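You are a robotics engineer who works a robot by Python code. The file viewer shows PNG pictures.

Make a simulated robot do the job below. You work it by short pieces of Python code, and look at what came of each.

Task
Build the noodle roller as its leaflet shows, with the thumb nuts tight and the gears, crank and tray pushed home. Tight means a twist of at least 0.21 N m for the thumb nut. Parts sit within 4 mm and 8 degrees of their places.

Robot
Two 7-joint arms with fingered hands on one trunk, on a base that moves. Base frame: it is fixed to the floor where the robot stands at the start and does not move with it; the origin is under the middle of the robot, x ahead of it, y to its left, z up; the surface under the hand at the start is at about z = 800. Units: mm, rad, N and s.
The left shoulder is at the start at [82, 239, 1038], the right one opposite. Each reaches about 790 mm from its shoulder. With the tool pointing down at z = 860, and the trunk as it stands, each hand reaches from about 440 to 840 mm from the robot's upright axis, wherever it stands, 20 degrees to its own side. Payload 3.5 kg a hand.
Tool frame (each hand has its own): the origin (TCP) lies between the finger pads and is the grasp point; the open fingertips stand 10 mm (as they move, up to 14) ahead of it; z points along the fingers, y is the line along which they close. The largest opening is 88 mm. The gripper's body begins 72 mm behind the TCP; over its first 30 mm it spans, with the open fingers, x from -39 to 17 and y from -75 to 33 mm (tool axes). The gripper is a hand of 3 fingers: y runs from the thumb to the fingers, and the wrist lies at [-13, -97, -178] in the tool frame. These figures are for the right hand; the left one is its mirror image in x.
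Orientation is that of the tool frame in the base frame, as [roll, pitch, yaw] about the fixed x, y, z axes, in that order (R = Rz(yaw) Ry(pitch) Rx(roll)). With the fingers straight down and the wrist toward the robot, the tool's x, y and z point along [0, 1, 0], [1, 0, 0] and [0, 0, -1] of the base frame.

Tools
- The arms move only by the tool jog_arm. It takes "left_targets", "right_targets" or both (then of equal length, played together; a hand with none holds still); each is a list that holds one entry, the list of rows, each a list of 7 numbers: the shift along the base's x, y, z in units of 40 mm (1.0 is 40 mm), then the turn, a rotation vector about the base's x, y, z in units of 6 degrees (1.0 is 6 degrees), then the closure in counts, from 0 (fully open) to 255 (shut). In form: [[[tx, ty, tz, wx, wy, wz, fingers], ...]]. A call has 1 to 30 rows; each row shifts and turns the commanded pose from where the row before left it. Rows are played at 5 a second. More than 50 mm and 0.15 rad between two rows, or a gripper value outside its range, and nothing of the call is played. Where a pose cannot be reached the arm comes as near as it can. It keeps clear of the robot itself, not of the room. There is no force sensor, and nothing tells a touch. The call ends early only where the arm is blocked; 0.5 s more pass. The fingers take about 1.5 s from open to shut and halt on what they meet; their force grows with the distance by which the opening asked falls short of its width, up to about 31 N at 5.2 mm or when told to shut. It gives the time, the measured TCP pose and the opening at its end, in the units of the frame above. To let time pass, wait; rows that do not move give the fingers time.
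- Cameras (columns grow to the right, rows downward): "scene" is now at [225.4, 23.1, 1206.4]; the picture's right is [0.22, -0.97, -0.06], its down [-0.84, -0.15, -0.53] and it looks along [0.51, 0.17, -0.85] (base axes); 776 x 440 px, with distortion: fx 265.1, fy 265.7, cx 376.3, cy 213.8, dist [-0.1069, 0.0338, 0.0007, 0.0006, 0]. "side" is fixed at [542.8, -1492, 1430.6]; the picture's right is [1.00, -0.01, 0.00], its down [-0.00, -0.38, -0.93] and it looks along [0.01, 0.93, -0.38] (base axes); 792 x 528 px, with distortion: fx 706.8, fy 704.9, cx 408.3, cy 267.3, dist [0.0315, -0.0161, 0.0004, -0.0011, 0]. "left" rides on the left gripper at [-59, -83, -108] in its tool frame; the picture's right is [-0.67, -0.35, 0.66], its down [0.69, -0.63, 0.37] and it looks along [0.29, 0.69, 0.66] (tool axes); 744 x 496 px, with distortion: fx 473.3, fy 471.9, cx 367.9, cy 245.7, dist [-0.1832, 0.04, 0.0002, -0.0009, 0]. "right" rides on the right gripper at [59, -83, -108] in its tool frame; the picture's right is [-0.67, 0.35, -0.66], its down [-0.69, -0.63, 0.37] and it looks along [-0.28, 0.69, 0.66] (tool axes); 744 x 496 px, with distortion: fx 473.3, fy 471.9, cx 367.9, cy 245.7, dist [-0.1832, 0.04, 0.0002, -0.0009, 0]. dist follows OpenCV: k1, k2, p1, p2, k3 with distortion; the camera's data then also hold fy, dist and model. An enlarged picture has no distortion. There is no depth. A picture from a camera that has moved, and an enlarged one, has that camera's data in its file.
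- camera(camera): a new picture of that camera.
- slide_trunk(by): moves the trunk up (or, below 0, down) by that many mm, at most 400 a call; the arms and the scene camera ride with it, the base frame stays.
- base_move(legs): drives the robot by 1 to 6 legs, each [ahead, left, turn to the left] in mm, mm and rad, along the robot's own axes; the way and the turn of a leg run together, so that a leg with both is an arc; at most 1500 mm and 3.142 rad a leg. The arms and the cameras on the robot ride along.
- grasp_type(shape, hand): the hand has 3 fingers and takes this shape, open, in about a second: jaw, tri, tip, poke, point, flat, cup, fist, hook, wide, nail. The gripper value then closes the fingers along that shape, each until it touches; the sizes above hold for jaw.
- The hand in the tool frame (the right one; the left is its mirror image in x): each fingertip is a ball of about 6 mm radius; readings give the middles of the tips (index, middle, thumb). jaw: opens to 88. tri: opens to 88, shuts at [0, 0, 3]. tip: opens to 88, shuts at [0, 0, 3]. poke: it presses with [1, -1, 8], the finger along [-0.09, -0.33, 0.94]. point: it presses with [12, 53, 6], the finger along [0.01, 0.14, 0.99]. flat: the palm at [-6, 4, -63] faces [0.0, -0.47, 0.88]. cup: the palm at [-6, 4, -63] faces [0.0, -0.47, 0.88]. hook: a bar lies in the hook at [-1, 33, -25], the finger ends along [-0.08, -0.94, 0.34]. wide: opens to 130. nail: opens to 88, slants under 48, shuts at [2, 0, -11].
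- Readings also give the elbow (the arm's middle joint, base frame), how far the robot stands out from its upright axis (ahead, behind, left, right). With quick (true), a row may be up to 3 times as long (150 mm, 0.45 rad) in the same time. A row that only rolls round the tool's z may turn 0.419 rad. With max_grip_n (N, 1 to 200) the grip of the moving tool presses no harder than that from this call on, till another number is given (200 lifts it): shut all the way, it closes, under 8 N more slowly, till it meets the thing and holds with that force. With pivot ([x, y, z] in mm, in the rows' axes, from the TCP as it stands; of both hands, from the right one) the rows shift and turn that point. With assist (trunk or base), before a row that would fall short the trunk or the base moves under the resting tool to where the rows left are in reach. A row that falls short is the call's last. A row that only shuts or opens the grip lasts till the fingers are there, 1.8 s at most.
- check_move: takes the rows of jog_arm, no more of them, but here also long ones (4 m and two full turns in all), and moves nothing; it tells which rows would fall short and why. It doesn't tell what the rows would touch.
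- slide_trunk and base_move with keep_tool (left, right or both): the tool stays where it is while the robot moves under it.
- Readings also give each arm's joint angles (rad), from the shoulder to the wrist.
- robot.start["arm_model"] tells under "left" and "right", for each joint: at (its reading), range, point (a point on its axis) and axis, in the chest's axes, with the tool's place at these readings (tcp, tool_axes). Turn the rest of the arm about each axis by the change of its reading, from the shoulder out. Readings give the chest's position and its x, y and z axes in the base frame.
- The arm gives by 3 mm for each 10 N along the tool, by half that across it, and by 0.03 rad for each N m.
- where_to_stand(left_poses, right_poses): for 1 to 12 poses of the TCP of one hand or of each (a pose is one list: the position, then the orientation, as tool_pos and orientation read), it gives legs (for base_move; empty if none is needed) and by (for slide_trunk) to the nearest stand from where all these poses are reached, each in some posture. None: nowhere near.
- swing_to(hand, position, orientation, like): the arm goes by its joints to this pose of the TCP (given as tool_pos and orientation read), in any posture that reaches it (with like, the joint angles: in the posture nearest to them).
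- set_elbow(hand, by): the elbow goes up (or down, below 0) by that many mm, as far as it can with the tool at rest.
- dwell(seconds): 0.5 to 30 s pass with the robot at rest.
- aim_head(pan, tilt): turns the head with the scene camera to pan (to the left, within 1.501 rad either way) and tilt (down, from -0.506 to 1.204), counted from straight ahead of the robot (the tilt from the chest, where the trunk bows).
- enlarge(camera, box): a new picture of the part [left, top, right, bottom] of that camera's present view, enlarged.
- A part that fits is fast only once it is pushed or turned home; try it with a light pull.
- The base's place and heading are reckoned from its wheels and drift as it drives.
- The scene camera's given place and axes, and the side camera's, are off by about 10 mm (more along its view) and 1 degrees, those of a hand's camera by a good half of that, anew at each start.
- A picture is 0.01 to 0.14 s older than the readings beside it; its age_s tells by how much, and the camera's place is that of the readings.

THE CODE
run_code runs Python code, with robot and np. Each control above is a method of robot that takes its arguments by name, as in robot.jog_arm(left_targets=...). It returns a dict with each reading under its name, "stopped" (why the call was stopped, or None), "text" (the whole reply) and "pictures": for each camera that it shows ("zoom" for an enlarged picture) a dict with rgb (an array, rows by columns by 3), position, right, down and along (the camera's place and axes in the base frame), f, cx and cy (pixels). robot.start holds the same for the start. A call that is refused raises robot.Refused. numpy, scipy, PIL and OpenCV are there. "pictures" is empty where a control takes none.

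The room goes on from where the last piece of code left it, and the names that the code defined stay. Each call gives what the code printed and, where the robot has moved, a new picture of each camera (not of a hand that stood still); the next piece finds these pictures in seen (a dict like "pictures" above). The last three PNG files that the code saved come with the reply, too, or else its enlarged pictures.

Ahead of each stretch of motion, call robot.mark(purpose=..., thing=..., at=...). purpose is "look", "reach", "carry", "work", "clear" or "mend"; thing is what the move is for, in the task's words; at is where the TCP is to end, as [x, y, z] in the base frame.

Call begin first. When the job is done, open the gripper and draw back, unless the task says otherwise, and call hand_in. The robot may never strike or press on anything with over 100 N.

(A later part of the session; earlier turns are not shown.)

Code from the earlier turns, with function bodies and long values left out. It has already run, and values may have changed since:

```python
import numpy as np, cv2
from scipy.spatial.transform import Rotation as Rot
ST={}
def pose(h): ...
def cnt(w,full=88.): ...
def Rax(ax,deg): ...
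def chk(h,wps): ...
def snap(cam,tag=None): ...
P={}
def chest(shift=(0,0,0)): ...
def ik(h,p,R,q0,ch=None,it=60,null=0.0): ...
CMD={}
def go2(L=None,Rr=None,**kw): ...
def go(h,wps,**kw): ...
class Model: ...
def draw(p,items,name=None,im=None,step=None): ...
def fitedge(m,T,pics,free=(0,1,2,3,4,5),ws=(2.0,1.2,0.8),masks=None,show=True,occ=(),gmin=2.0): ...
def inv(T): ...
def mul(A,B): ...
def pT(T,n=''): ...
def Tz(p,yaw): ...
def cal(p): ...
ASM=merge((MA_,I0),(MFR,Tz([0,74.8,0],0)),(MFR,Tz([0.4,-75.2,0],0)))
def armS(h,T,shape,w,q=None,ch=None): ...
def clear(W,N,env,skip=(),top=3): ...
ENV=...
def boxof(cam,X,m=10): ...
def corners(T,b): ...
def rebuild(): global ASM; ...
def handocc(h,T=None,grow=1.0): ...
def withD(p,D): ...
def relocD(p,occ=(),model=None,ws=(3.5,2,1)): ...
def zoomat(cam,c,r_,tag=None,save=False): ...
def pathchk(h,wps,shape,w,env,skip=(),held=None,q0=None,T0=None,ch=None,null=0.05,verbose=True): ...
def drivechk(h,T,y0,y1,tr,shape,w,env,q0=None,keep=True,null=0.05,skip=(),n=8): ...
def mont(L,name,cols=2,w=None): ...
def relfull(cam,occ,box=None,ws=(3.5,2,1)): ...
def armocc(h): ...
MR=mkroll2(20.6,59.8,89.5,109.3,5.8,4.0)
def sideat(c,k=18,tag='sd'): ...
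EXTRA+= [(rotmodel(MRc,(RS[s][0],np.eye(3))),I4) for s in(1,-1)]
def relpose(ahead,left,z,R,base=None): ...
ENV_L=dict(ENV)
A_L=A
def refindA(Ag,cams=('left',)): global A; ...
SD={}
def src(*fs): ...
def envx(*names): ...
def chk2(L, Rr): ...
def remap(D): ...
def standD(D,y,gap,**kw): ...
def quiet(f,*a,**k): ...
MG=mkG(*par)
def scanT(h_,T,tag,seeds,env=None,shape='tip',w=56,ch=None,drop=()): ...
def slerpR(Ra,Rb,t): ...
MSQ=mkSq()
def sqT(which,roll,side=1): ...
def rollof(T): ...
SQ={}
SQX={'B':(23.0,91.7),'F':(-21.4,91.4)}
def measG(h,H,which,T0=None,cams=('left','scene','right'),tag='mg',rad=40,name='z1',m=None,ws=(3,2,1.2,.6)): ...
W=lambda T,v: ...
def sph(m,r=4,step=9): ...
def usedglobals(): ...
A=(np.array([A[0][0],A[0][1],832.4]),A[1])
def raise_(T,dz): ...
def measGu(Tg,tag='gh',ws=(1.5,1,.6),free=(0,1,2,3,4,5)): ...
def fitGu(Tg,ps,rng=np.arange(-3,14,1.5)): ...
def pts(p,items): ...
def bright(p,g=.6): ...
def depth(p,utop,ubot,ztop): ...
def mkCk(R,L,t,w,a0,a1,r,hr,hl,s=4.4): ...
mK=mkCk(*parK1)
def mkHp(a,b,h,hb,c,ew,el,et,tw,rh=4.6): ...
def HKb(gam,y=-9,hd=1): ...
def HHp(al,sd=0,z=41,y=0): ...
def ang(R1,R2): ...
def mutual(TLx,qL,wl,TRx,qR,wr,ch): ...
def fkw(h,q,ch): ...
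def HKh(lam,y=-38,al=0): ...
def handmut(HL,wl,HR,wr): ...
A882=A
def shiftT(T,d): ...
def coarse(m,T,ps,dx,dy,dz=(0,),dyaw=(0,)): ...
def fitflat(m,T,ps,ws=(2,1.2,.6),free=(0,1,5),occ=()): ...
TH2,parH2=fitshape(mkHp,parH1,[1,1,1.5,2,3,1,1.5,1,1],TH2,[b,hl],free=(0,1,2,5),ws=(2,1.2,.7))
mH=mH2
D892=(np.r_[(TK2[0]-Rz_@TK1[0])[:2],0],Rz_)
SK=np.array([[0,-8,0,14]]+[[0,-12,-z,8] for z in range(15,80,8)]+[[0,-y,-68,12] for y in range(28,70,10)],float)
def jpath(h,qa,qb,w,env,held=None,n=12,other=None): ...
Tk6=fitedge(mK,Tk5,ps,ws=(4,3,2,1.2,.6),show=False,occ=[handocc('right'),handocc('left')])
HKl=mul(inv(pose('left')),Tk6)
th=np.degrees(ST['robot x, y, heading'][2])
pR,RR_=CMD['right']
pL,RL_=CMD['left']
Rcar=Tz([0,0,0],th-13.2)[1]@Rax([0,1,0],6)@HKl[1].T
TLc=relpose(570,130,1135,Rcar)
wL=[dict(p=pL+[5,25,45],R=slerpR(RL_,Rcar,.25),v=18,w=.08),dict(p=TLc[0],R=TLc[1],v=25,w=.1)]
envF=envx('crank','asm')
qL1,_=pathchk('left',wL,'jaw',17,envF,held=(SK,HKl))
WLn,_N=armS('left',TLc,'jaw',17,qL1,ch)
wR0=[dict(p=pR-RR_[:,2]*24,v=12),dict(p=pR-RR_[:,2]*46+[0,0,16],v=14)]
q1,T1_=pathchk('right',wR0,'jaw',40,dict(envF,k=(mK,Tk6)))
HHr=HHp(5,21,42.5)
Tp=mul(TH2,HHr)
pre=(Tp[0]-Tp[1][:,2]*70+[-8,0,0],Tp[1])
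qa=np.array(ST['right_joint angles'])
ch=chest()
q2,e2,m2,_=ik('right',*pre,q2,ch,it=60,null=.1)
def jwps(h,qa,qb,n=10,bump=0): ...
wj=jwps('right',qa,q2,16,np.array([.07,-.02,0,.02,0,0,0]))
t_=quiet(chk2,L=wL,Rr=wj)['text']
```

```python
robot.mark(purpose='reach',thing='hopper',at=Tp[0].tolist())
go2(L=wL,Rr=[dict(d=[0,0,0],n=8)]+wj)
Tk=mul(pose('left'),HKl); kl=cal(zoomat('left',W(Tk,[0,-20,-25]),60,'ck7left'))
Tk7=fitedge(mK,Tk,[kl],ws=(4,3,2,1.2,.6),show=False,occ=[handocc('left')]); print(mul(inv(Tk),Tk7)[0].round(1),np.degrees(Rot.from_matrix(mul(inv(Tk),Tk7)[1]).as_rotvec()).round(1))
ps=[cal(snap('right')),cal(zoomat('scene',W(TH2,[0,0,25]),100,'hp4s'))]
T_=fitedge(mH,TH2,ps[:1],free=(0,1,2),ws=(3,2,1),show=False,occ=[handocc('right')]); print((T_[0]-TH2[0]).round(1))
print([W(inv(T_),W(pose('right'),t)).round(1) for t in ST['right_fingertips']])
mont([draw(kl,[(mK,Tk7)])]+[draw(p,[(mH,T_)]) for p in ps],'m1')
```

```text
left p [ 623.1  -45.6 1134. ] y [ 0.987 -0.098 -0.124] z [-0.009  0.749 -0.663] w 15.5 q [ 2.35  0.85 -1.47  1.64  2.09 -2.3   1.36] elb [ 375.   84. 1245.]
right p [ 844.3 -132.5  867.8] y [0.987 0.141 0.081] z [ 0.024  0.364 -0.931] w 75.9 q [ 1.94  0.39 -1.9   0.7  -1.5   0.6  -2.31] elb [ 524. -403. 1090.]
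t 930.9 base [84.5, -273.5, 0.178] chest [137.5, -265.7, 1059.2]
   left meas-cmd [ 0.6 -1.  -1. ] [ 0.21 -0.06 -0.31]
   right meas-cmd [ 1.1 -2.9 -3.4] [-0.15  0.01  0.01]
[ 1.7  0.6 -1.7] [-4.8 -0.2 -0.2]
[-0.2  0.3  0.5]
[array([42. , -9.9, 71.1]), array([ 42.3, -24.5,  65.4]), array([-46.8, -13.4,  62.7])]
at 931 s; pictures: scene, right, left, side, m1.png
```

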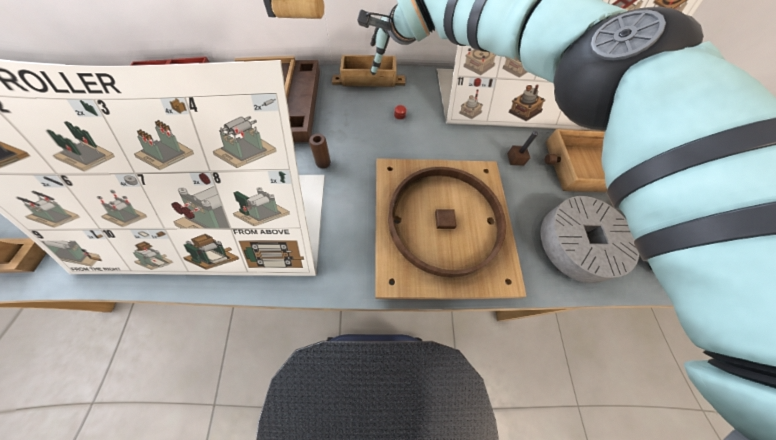

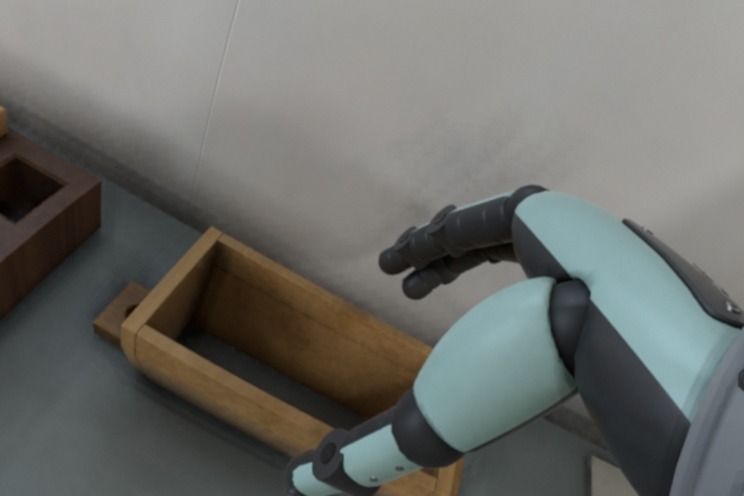

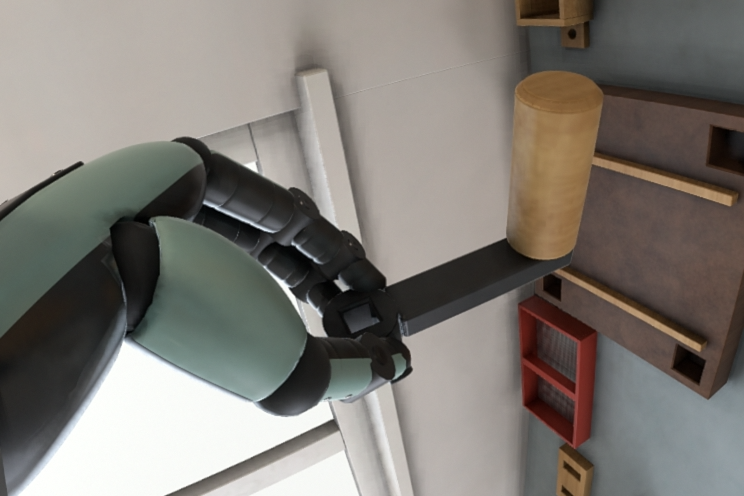

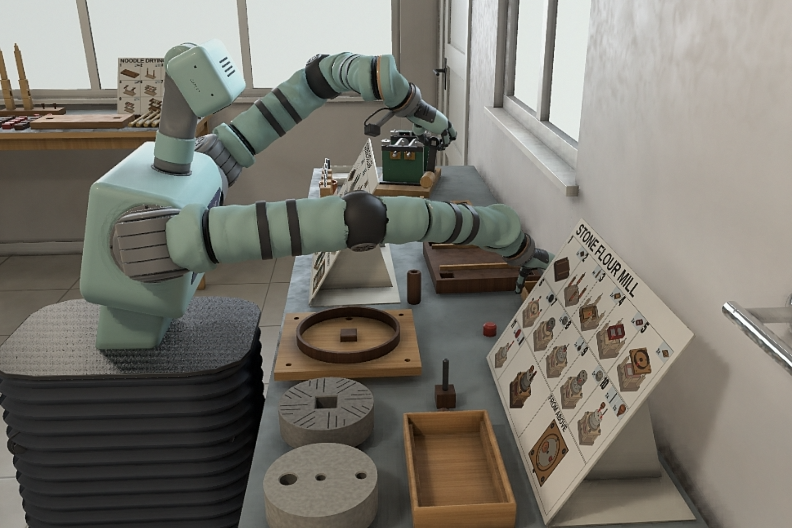

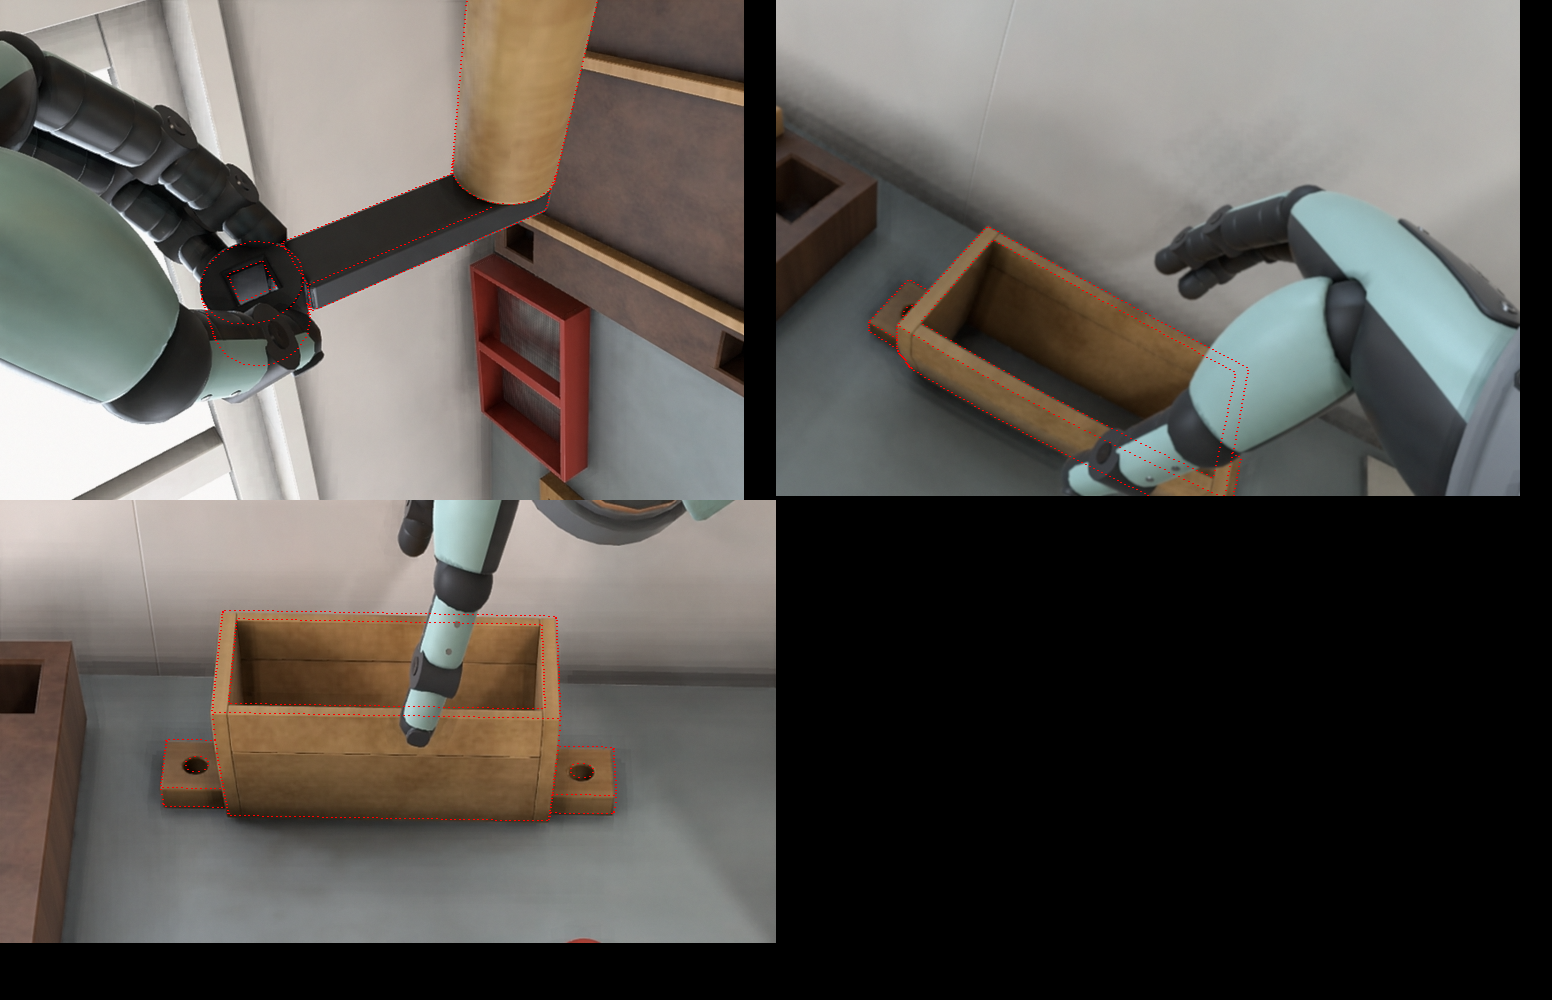

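```python
HKl=mul(inv(pose('left')),Tk7)
d_=TH2[1]@[2.0,14.5,-21.5]
print(quiet(chk,'right',[dict(d=list(d_))])['text'][:40])
go('right',[dict(d=list(d_),v=10,g=cnt(68)),dict(d=[0,0,0],g=255,gnow=True,n=3)],max_grip_n=14)
ps=[cal(snap('right')),cal(zoomat('scene',W(TH2,[0,0,25]),100,'hp4s'))]
TH3=fitedge(mH,T_,ps,ws=(3,2,1,.6),show=False,occ=[handocc('right')]); pT(mul(inv(TH2),TH3))
print([W(inv(TH3),W(pose('right'),t)).round(1) for t in ST['right_fingertips']])
mont([draw(p,[(mH,TH3)]) for p in ps],'m1')
```

```text
every row is in reach
right fingertips a
right p [ 844.1 -115.7  846.7] y [0.987 0.139 0.08 ] z [ 0.023  0.368 -0.93 ] w 53.2 q [ 1.88  0.3  -1.87  0.56 -1.48  0.61 -2.38] elb [ 519. -380. 1064.]
t 933.4 base [84.5, -273.5, 0.178] chest [137.5, -265.5, 1059.2]
   right meas-cmd [ 1.4 -0.7 -3. ] [ 0.07  0.1  -0.08]
 [-0.8  0.5 -0.3] rpy deg [-0.  -0.1 -0.5]
[array([32.7,  6.6, 48.2]), array([33.5, -6.6, 44.1]), array([-32.5,   3.5,  41.3])]
at 933 s; pictures: scene, right, side, m1.png
```

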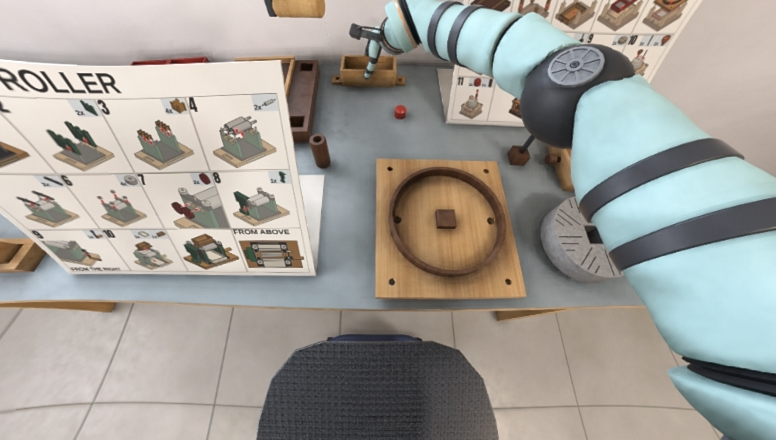

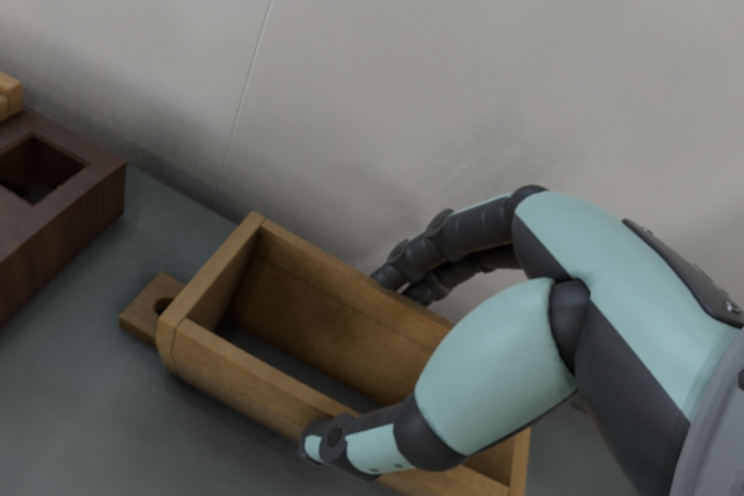

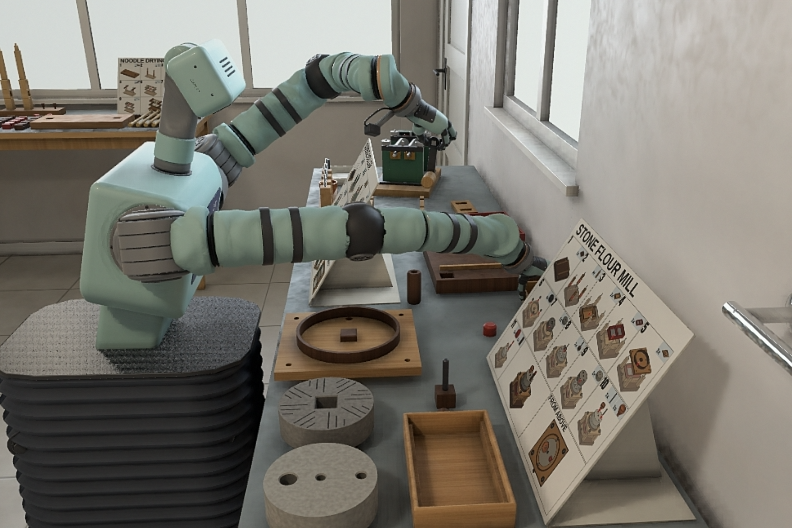

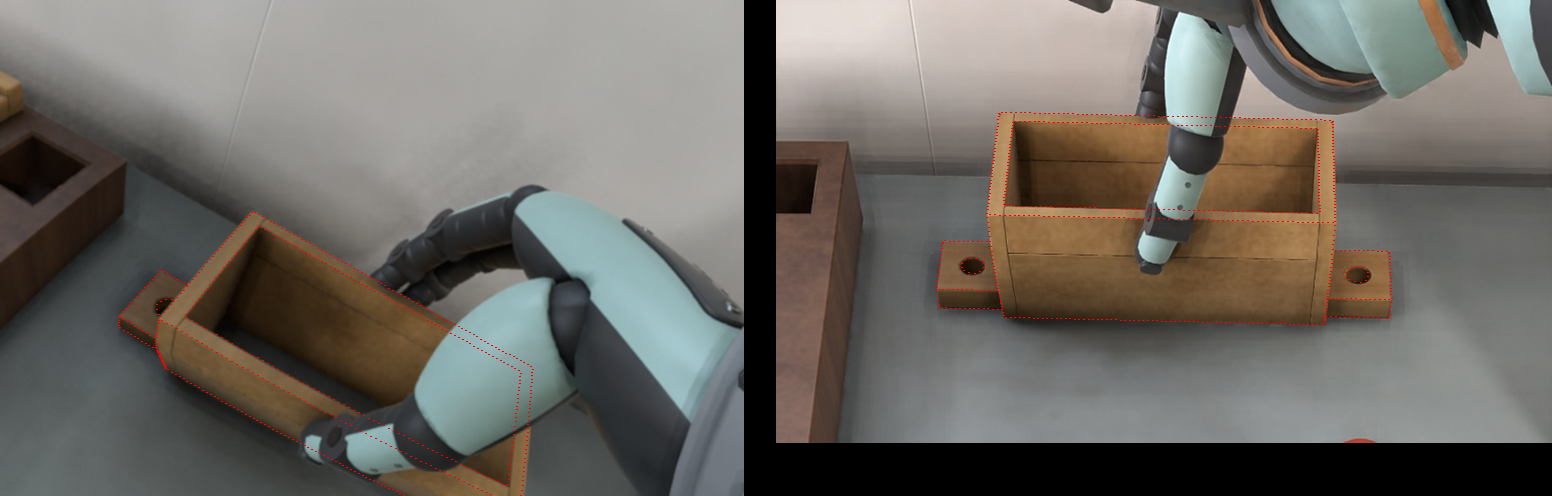

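```python
HHh=mul(inv(pose('right')),TH3); SH=sph(Model([np.array([-29,29,-62,62,0,50.]),np.array([-14,14,-88,88,0,8.])]),r=6,step=14)
pR,RR_=CMD['right']; th=np.degrees(ST['robot x, y, heading'][2])
Rcar=Tz([0,0,0],th-13.2)[1]@HHh[1].T
TRc=relpose(575,-240,1135,Rcar)
wR=[dict(p=pR+[-3,0,20],v=7),dict(p=pR+[-40,-10,85],v=22),dict(p=pR+[-130,-110,200],R=slerpR(RR_,Rcar,.6),v=35),dict(p=TRc[0],R=TRc[1],v=35)]
envF=envx('crank','asm','hopper')
qq,_=pathchk('right',wR,'jaw',53,envF,held=(SH,HHh))
t_=quiet(chk,'right',wR)['text']; print(t_[:40])
print(mutual(CMD['left'],np.array(ST['left_joint angles']),16,TRc,qq,53,chest()))
iD=inv(D892); envD={k:v for k,v in ENV_L.items() if k not in('crank','hopper')}; envD['asm']=(ASM,A_L)
print('L'); drivechk('left',mul(iD,CMD['left']),-273,580,16,'jaw',16,envD,keep=False,n=7)
print('R'); drivechk('right',mul(iD,TRc),-273,580,16,'jaw',53,envD,q0=qq,keep=False,n=7)
for nm_,T,S_ in (('hopper',mul(TRc,HHh),SH),('crank',mul(pose('left'),HKl),SK)):
    T=mul(iD,T); print(nm_,min(clear(np.c_[S_[:,:3]@T[1].T+T[0]+[-.078*d,d,0],S_[:,3]],np.array(['p']*len(S_)),envD,(),1)[0] for d in range(0,900,50)))
```

```text
wp 0 [ 840. -115.  870.] (49.0, 'wall', 'middle') (18.9, 'table', 'part') m 0.56 e 0 [ 1.92  0.32 -1.87  0.6  -1.49  0.64 -2.38] [ 523. -383. 1078.]
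  wp 1 [ 803. -125.  935.] (55.3, 'wall', 'middle') (27.0, 'mbase', 'part') m 0.65 e 0 [ 2.11  0.53 -1.92  1.03 -1.68  0.68 -2.06] [ 524. -429. 1153.]
  wp 2 [ 713. -225. 1050.] (94.9, 'wall', 'middle') (53.7, 'mleaf', 'part') m 0.57 e 0 [ 2.4   1.   -1.87  1.7  -1.96  1.   -1.78] [ 475. -555. 1247.]
  wp 3 [ 693. -408. 1135.] (116.9, 'mleaf', 'mtip') (100.4, 'mleaf', 'part') m 0.55 e 0 [ 2.41  1.53 -1.67  1.84 -1.9   1.32 -2.28] [ 402. -692. 1220.]
every row is in reach
right fingertips a
(166, np.str_('wrist'), np.str_('cam'), (118.1, 'leaflet', 'cam'), (181.5, 'mleaf', 'mtip'))
L
  y -273 m 0.54 e 0 [ 2.43  0.89 -1.54  1.71  2.15 -2.27  1.4 ] [ 380.   58. 1258.] [(118.1, 'leaflet', 'cam'), (243.9, 'sill', 'middle')]
  y -131 m 0.52 e 0 [ 2.45  0.89 -1.57  1.71  2.14 -2.24  1.38] [ 366.  199. 1262.] [(100.6, 'leaflet', 'cam'), (184.1, 'posts', 'upper')]
  y 11 m 0.50 e 0 [ 2.47  0.89 -1.59  1.71  2.14 -2.22  1.37] [ 353.  340. 1265.] [(99.3, 'leaflet', 'cam'), (136.5, 'posts', 'upper')]
  y 154 m 0.49 e 0 [ 2.48  0.89 -1.6   1.71  2.14 -2.2   1.36] [ 340.  482. 1267.] [(97.9, 'leaflet', 'cam'), (136.8, 'posts', 'upper')]
  y 296 m 0.48 e 0 [ 2.48  0.89 -1.61  1.71  2.14 -2.19  1.36] [ 328.  623. 1268.] [(123.3, 'leaflet', 'cam'), (137.1, 'posts', 'upper')]
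  y 438 m 0.48 e 0 [ 2.49  0.89 -1.62  1.71  2.13 -2.19  1.36] [ 317.  765. 1269.] [(167.1, 'spindle', 'upper'), (167.9, 'posts', 'upper')]
  y 580 m 0.48 e 0 [ 2.49  0.89 -1.62  1.71  2.13 -2.18  1.35] [ 305.  907. 1269.] [(163.4, 'asm', 'itip'), (215.8, 'spindle', 'upper')]
R
  y -273 m 0.58 e 0 [ 2.39  1.57 -1.59  1.9  -1.92  1.39 -2.27] [ 332. -728. 1210.] [(181.5, 'mleaf', 'mtip'), (209.9, 'plate', 'upper')]
  y -131 m 0.61 e 0 [ 2.35  1.57 -1.54  1.9  -1.94  1.4  -2.28] [ 323. -586. 1207.] [(186.0, 'mleaf', 'mtip'), (209.7, 'plate', 'upper')]
  y 11 m 0.61 e 0 [ 2.32  1.57 -1.5   1.9  -1.95  1.42 -2.28] [ 314. -445. 1204.] [(114.6, 'leaflet', 'ttip'), (213.4, 'plate', 'upper')]
  y 154 m 0.61 e 0 [ 2.29  1.57 -1.46  1.9  -1.96  1.43 -2.29] [ 304. -303. 1202.] [(106.2, 'leaflet', 'ttip'), (234.9, 'sill', 'mtip')]
  y 296 m 0.61 e 0 [ 2.27  1.57 -1.44  1.9  -1.97  1.44 -2.29] [ 294. -161. 1200.] [(105.5, 'leaflet', 'ttip'), (217.4, 'posts', 'upper')]
  y 438 m 0.61 e 0 [ 2.25  1.57 -1.42  1.9  -1.97  1.45 -2.29] [ 284.  -19. 1199.] [(104.8, 'leaflet', 'ttip'), (143.4, 'posts', 'upper')]
  y 580 m 0.61 e 0 [ 2.24  1.57 -1.4   1.9  -1.98  1.46 -2.3 ] [ 274.  123. 1198.] [(134.6, 'posts', 'upper'), (144.1, 'leaflet', 'ttip')]
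hopper (79.7, 'leaflet', 'p')
crank (77.1, 'leaflet', 'p')
at 933 s; pictures: scene, side
```

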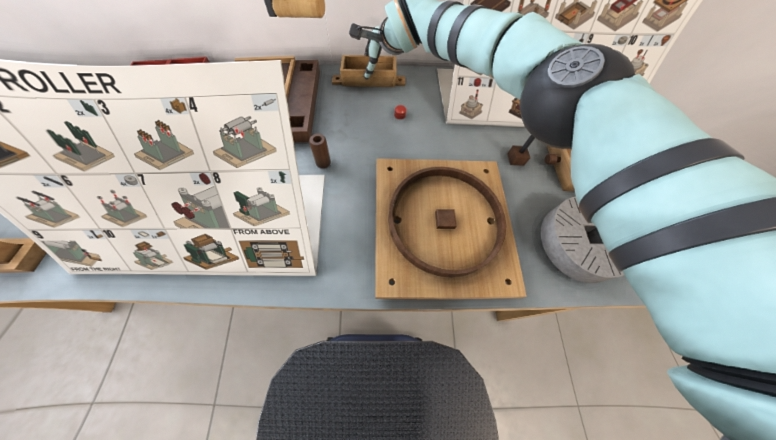

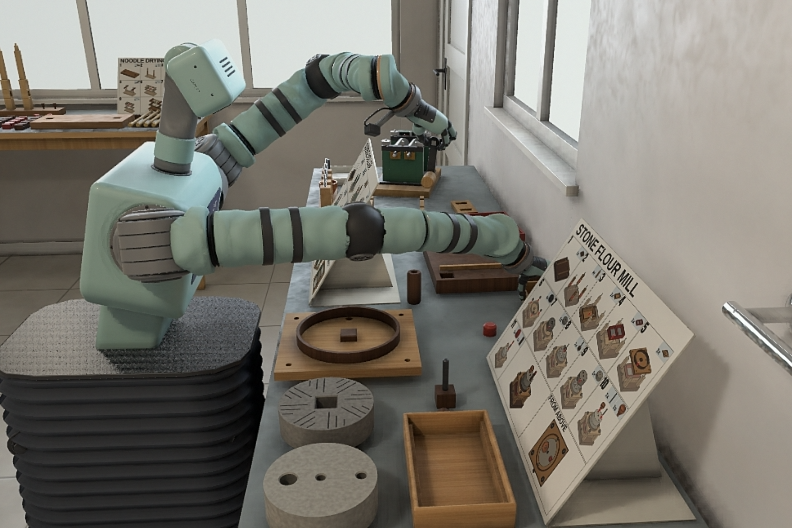

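```python
robot.mark(purpose='carry',thing='hopper',at=TRc[0].tolist())
go('right',wR)
Tk=mul(pose('left'),HKl); kl=cal(zoomat('left',W(Tk,[0,-20,-25]),60,'ck7left'))
Tk7=fitedge(mK,Tk,[kl],ws=(4,3,2,1.2,.6),show=False,occ=[handocc('left')]); print(mul(inv(Tk),Tk7)[0].round(1),np.degrees(Rot.from_matrix(mul(inv(Tk),Tk7)[1]).as_rotvec()).round(1),ST['left_fingertips'])
Th=mul(pose('right'),HHh); hr_=cal(snap('right')); T_=fitedge(mH,Th,[hr_],ws=(3,2,1,.6),show=False,occ=[handocc('right')]); pT(mul(inv(Th),T_))
mont([draw(kl,[(mK,Tk7)]),draw(hr_,[(mH,T_)])],'m1')
```

```text
right p [ 693.4 -408.7 1131. ] y [ 0.995 -0.076  0.072] z [ 0.095  0.358 -0.929] w 52.9 q [ 2.66  1.51 -1.98  1.84 -1.78  1.2  -2.24] elb [ 381. -687. 1243.]
t 938.4 base [84.5, -273.5, 0.178] chest [138.4, -268.3, 1057.7]
   right meas-cmd [ 0.5 -0.8 -4. ] [ 0.2   0.33 -0.  ]
[0.9 0.5 1. ] [-0.5 -1.5  0.5] [[-4.7, 12.0, 2.5], [8.2, 13.2, 3.4], [-1.1, -16.8, 2.3]]
 [-0.   1.1  2.8] rpy deg [-0.7 -0.4  0.2]
at 938 s; pictures: scene, right, side, m1.png
```

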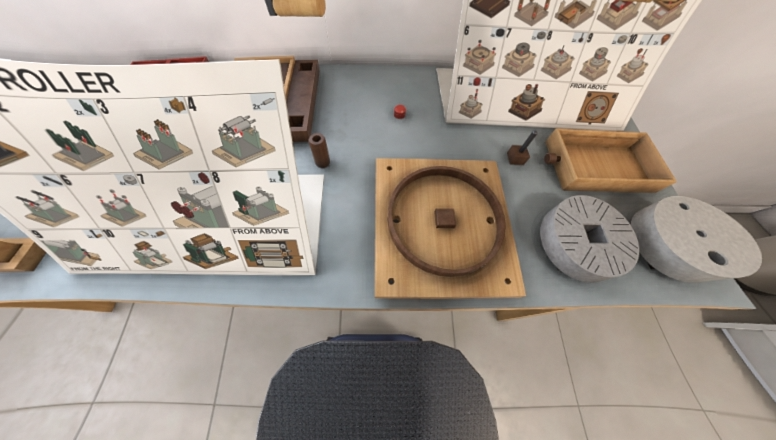

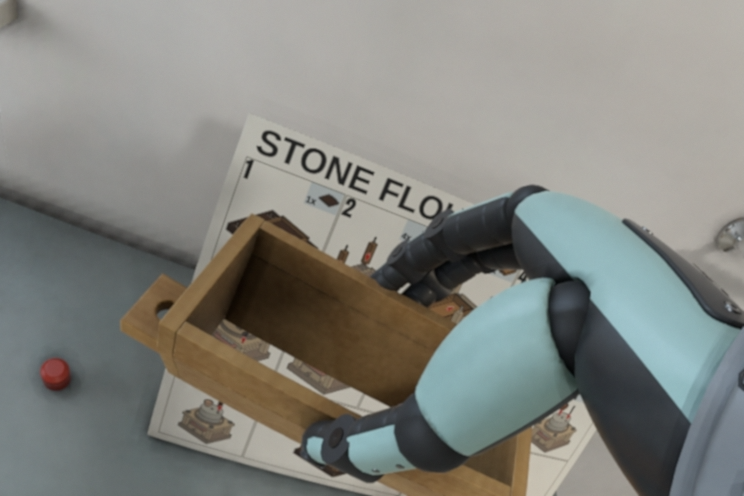

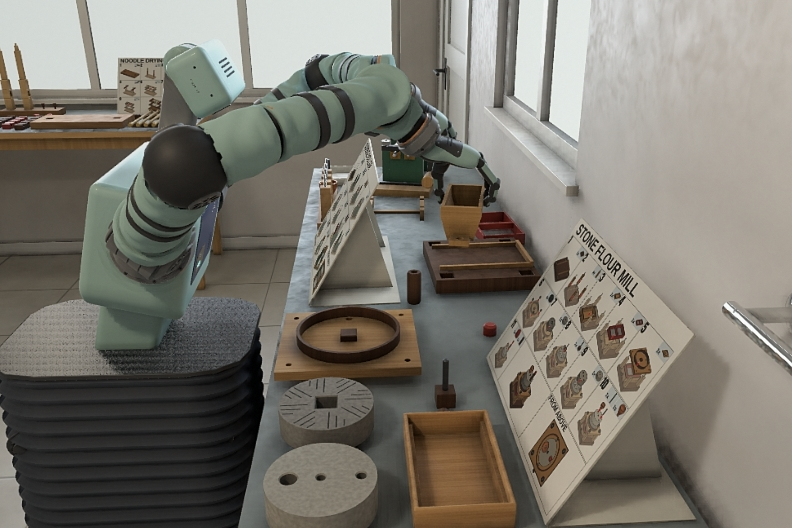

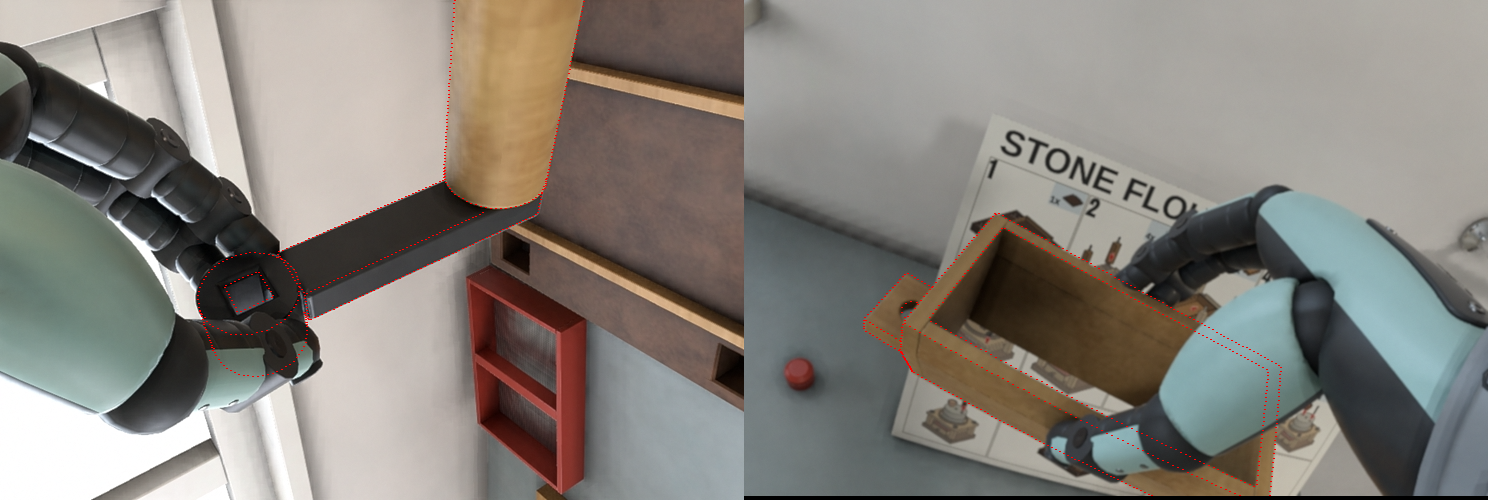

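```python
HKl=mul(inv(pose('left')),Tk7); ENV.pop('crank',None); ENV.pop('hopper',None); ENV_L.pop('crank',None); ENV_L.pop('hopper',None)
robot.mark(purpose='carry',thing='crank',at=W(mul(D892,A_L),[-23,-100,93]).tolist())
standD(D892,592,36)
Ag=mul(D892,A_L); sc=cal(snap('scene'))
mont([draw(sc,[(ASM,Ag)])],'m1',cols=1)
```

```text
left p [ 475.2  803.  1135. ] y [ 0.988 -0.086 -0.126] z [-0.019  0.749 -0.662] w 15.5 q [ 2.35  0.85 -1.47  1.64  2.09 -2.3   1.36] elb [ 229.  930. 1245.]
right p [ 549.6  443.5 1133.7] y [ 0.995 -0.065  0.081] z [ 0.099  0.356 -0.929] w 52.9 q [ 2.66  1.51 -1.98  1.84 -1.79  1.19 -2.24] elb [ 241.  161. 1244.]
t 943.1 base [-56.7, 569.8, 0.188] chest [-7.0, 575.2, 1058.3]
at 943 s; pictures: scene, right, left, side, m1.png
```

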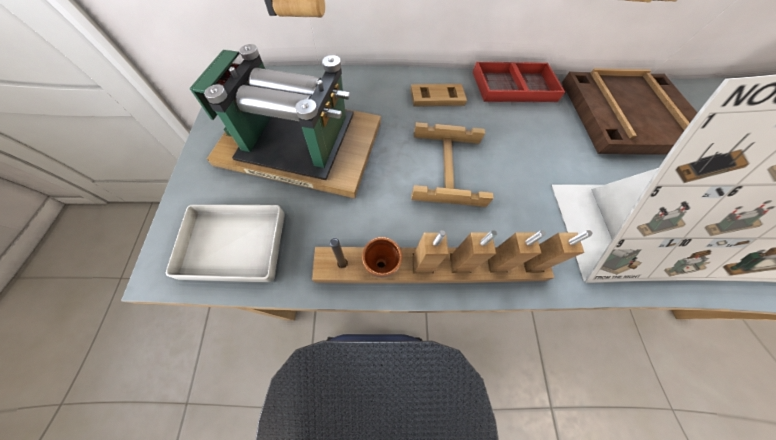

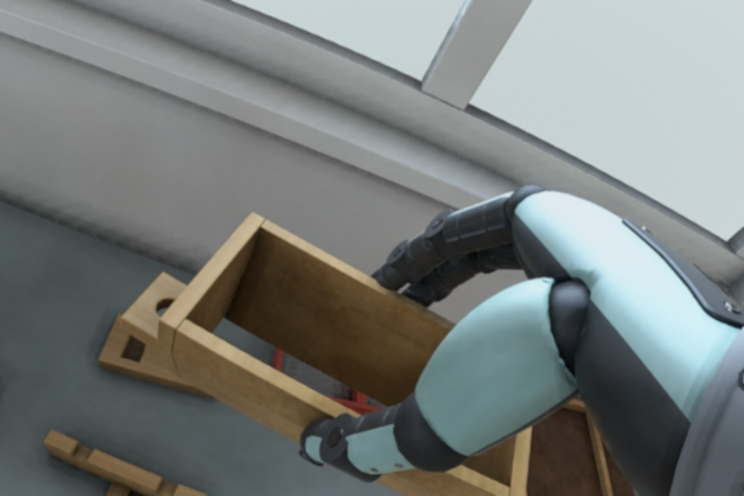

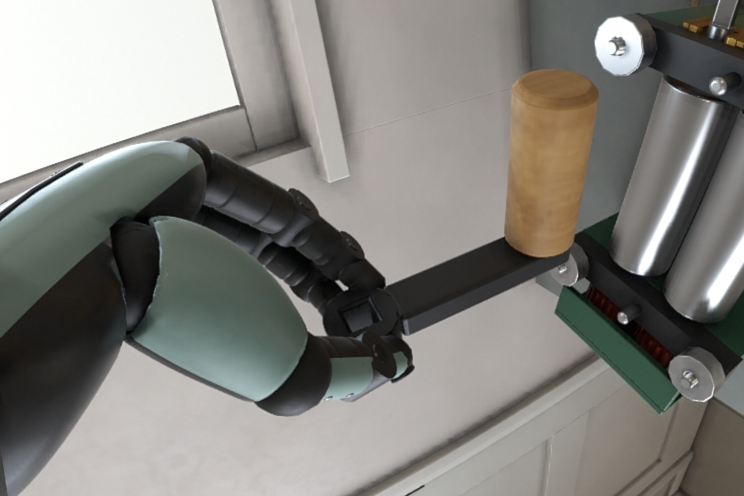

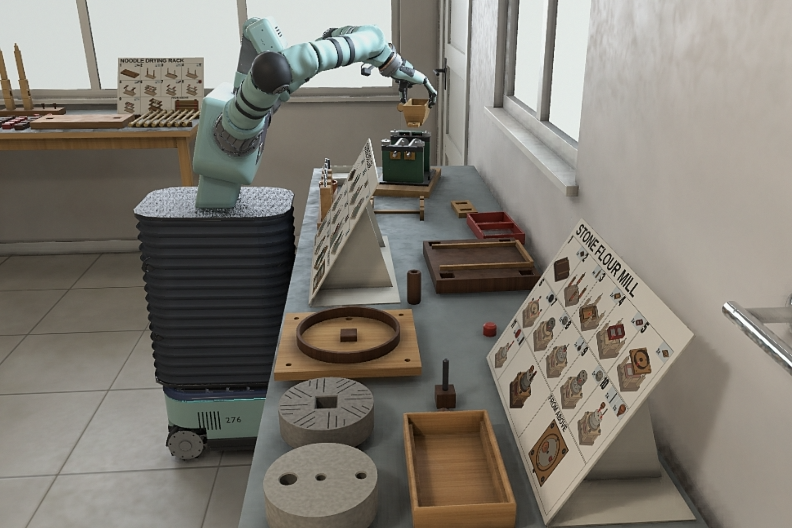

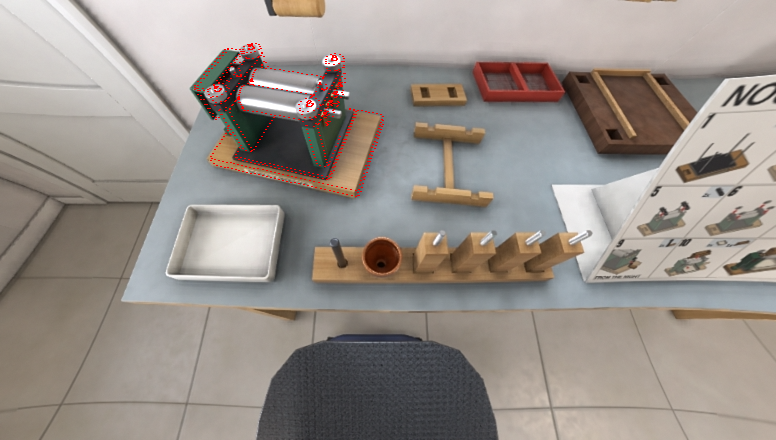

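```python
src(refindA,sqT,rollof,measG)
refindA(Ag,cams=()); A=(np.array([A[0][0],A[0][1],832.4]),A[1]); rebuild(); remap(mul(A,inv(A_L))); iA=inv(A)
print(SQ,SQX)
```

```text
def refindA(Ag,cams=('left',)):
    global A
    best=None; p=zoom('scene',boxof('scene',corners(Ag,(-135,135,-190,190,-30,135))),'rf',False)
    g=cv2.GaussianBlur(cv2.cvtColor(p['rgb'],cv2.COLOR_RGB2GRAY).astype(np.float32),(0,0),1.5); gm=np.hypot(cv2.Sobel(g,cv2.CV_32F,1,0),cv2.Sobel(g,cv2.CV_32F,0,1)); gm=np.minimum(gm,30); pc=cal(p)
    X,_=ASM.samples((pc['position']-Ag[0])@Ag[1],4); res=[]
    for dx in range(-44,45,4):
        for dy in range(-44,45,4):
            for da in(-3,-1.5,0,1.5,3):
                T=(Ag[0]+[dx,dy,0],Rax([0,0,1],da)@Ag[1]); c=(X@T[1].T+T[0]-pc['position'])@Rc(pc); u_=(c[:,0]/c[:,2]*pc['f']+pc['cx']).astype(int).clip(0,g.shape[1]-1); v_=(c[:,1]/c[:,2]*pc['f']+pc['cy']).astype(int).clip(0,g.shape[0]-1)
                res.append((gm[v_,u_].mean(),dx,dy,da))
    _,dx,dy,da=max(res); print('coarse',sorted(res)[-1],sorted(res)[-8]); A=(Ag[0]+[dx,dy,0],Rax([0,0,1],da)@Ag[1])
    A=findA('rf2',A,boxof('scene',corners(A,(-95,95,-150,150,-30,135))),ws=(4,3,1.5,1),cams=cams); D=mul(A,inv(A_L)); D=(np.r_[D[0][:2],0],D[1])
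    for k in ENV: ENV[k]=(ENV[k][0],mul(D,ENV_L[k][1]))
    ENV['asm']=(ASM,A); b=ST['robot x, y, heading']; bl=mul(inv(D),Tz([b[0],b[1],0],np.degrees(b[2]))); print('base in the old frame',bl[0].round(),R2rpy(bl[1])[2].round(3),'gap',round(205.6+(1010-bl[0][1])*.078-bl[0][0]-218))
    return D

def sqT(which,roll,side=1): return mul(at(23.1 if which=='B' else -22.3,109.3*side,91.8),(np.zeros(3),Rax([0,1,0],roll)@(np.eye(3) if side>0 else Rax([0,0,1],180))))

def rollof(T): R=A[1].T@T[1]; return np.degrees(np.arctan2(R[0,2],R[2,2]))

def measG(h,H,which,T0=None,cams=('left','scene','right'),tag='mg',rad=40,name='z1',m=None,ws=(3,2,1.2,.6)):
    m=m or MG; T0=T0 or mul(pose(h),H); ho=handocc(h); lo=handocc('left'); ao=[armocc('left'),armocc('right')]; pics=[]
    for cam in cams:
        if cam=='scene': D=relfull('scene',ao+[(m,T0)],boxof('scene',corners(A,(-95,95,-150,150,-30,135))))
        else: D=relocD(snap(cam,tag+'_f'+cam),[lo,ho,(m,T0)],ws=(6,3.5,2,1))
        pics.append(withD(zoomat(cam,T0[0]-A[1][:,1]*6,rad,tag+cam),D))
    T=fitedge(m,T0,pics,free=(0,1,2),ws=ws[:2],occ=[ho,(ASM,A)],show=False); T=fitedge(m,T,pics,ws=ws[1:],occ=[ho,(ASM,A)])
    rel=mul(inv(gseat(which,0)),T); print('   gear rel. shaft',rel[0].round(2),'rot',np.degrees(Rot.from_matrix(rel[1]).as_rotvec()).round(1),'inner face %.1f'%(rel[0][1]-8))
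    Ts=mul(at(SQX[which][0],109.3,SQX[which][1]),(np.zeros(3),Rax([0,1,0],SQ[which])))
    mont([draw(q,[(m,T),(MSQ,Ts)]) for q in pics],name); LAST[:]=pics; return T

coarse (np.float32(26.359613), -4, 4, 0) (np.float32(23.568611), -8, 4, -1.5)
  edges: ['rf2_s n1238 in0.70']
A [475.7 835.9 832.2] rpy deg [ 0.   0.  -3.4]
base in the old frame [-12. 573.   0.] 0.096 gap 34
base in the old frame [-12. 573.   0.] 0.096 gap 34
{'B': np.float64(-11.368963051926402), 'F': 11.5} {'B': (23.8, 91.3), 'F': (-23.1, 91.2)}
at 943 s; pictures: z1.png
```

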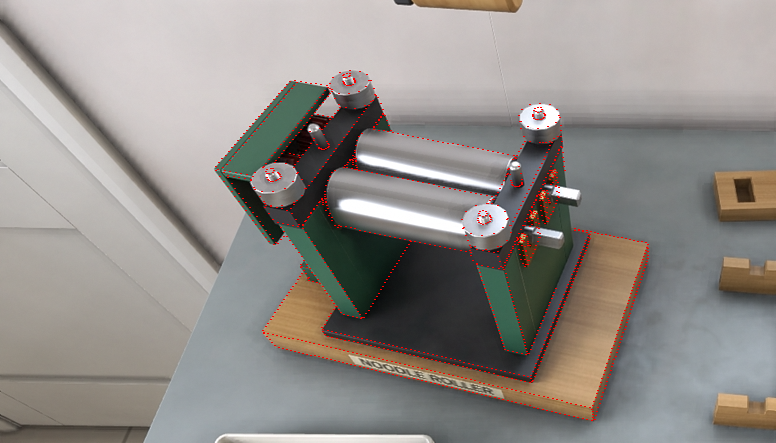

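```python
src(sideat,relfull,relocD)
c_=W(A,[0,-100,91])
s_=withD(sideat(W(A_L,[0,-100,91]),18,'sqsd'),mul(A,SD['rel'])) if False else None
s0=sideat(c_,18,'sqsd'); s_=withD(s0,mul(A,SD['rel']))
zs=cal(zoomat('scene',c_,40,'sqs'))
TF=sqT('F',11.5,-1); TB=sqT('B',-11.4,-1)
mont([draw(p,[(MSQ,TF),(MSQ,TB)]) for p in (s_,zs)],'m1')
```

```text
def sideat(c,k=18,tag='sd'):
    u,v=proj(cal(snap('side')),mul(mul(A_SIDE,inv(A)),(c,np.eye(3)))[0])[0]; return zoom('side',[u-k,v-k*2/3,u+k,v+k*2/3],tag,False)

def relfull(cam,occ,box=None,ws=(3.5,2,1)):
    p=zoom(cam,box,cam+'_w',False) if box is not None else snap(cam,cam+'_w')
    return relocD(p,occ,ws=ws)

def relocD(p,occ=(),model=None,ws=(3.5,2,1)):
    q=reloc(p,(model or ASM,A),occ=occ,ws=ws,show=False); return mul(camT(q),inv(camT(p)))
at 943 s; pictures: m1.png
```

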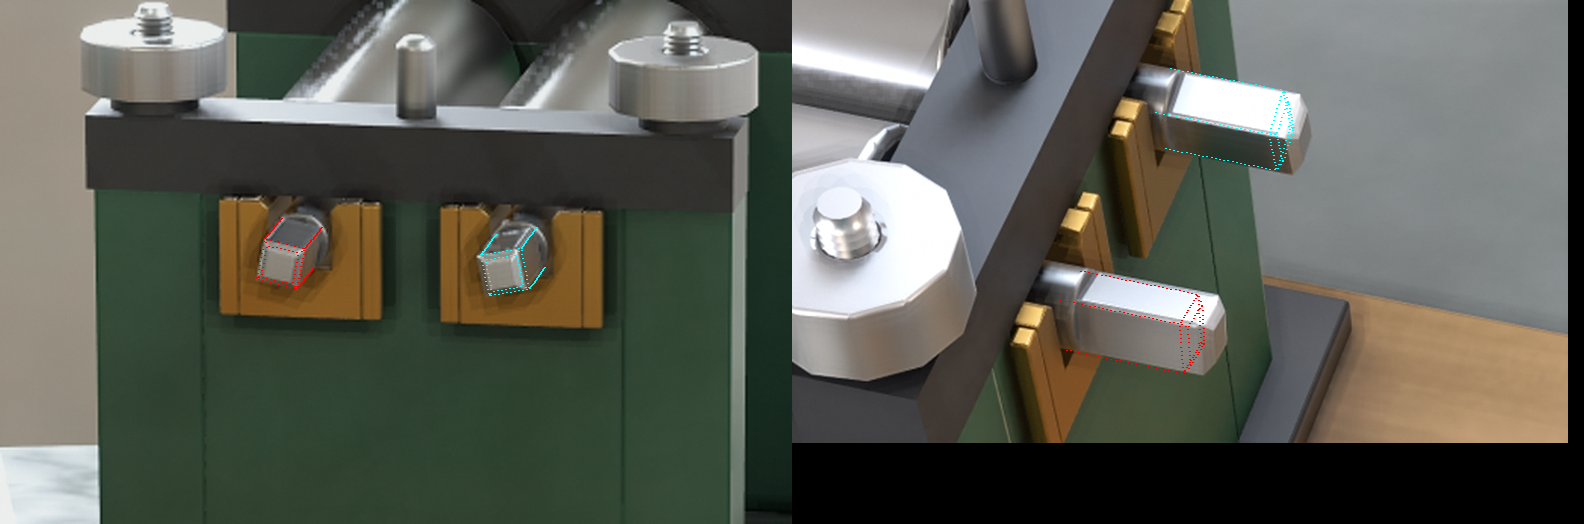

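```python
ao=[armocc('left'),armocc('right')]
Ds=relfull('scene',ao,boxof('scene',corners(A,(-95,95,-150,150,-30,135)))); print(Ds[0].round(1))
zs2=withD(zs,Ds)
for wch,T0 in (('F',TF),('B',TB)):
    T0=shiftT(T0,A[1]@[0,-2.8,0])
    T=fitedge(MSQ,T0,[s_,zs2],free=(0,1,2,4),ws=(1.5,1,.5),show=False); print(wch,W(iA,T[0]).round(2),round(rollof(T),1))
    if wch=='F': TF=T
    else: TB=T
mont([draw(p,[(MSQ,TF),(MSQ,TB),(ASM,A)]) for p in (s_,zs2)],'m1')
print(np.round(MSQ.boxes,1), np.round(MR.cyls[0][2:],1) if MR.cyls else '', [ (np.round(c[2],1),np.round(c[3],1),np.round(c[4],1)) for c in MR.cyls])
```

```text
[-3.9 -3.6  5.7]
F [ -21.7  -112.44   92.57] 13.2
B [  22.93 -112.05   92.45] -12.1
[[ -4.1   4.1 -19.8  -0.9  -4.1   4.1]] [ 20.6 -58.8  58.8] [(np.float64(20.6), np.float64(-58.8), np.float64(58.8)), (np.float64(5.8), np.float64(59.8), np.float64(89.5)), (np.float64(5.8), np.float64(-89.5), np.float64(-59.8))]
at 943 s; pictures: m1.png
```

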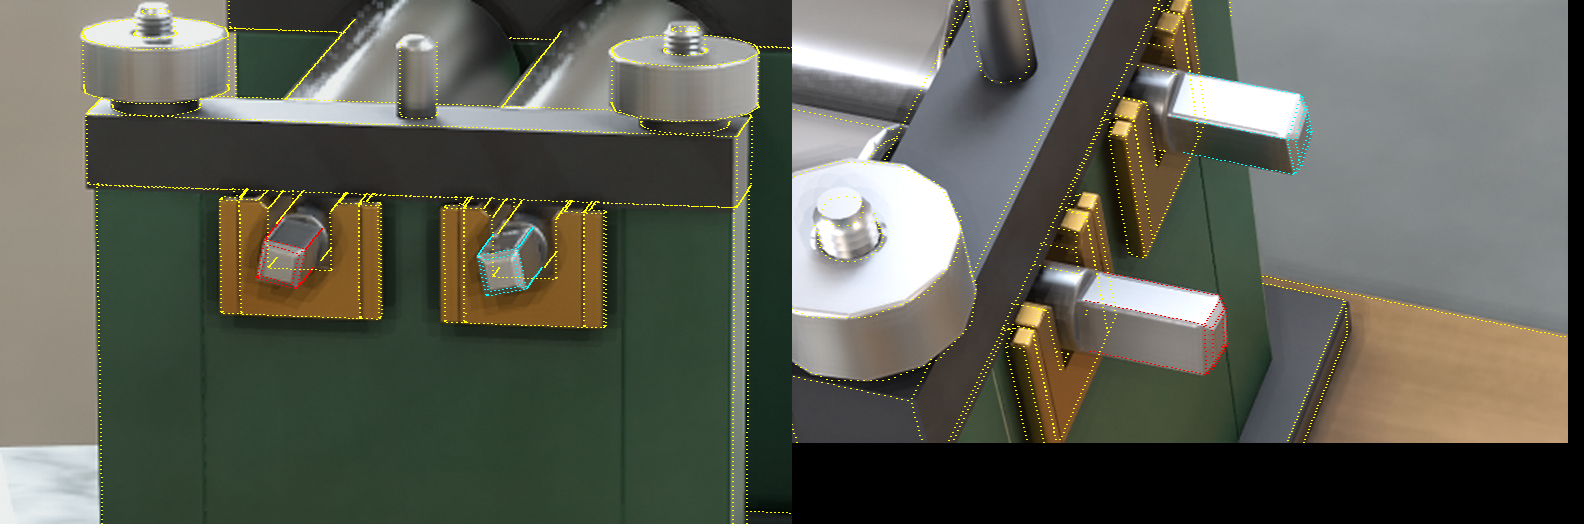

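```python
A_now=A
Dm=mul(A,inv(A882))
pl=withD(P['ghleft'],Dm); psn=withD(P['ghscene'],Dm)
TgF=mul(A,EXTRA[-2][1]); TgB=mul(A,EXTRA[-3][1]); print(EXTRA[-2][1][0],EXTRA[-3][1][0],np.round(MG.cyls[0][2:],1) if MG.cyls else MG.boxes)
TFl=sqT('F',13,1); TBl=sqT('B',-12,1)
print([k for k in P if P[k].get('cam')=='left'][-14:])
from PIL import Image
im=draw(pl,[(MG,TgF),(MG,TgB),(MSQ,TFl),(MSQ,TBl)]); im2=Image.fromarray(pl['rgb'])
mont([im.crop((40,0,400,150)).resize((1080,450)),im2.crop((40,0,400,150)).resize((1080,450))],'m1',cols=1)
```

```text
[-23.1  96.7  91.2] [23.  96.5 91.7] [21.1 -8.   8. ]
['lkleft', 'gB', 'slotl', 'gul', 'gul2', 'ghleft', 'zl', 'gdl', 'ck3l', 'hp3l', 'ck4left', 'ck5left', 'ck6left', 'ck7left']
at 943 s; pictures: m1.png
```

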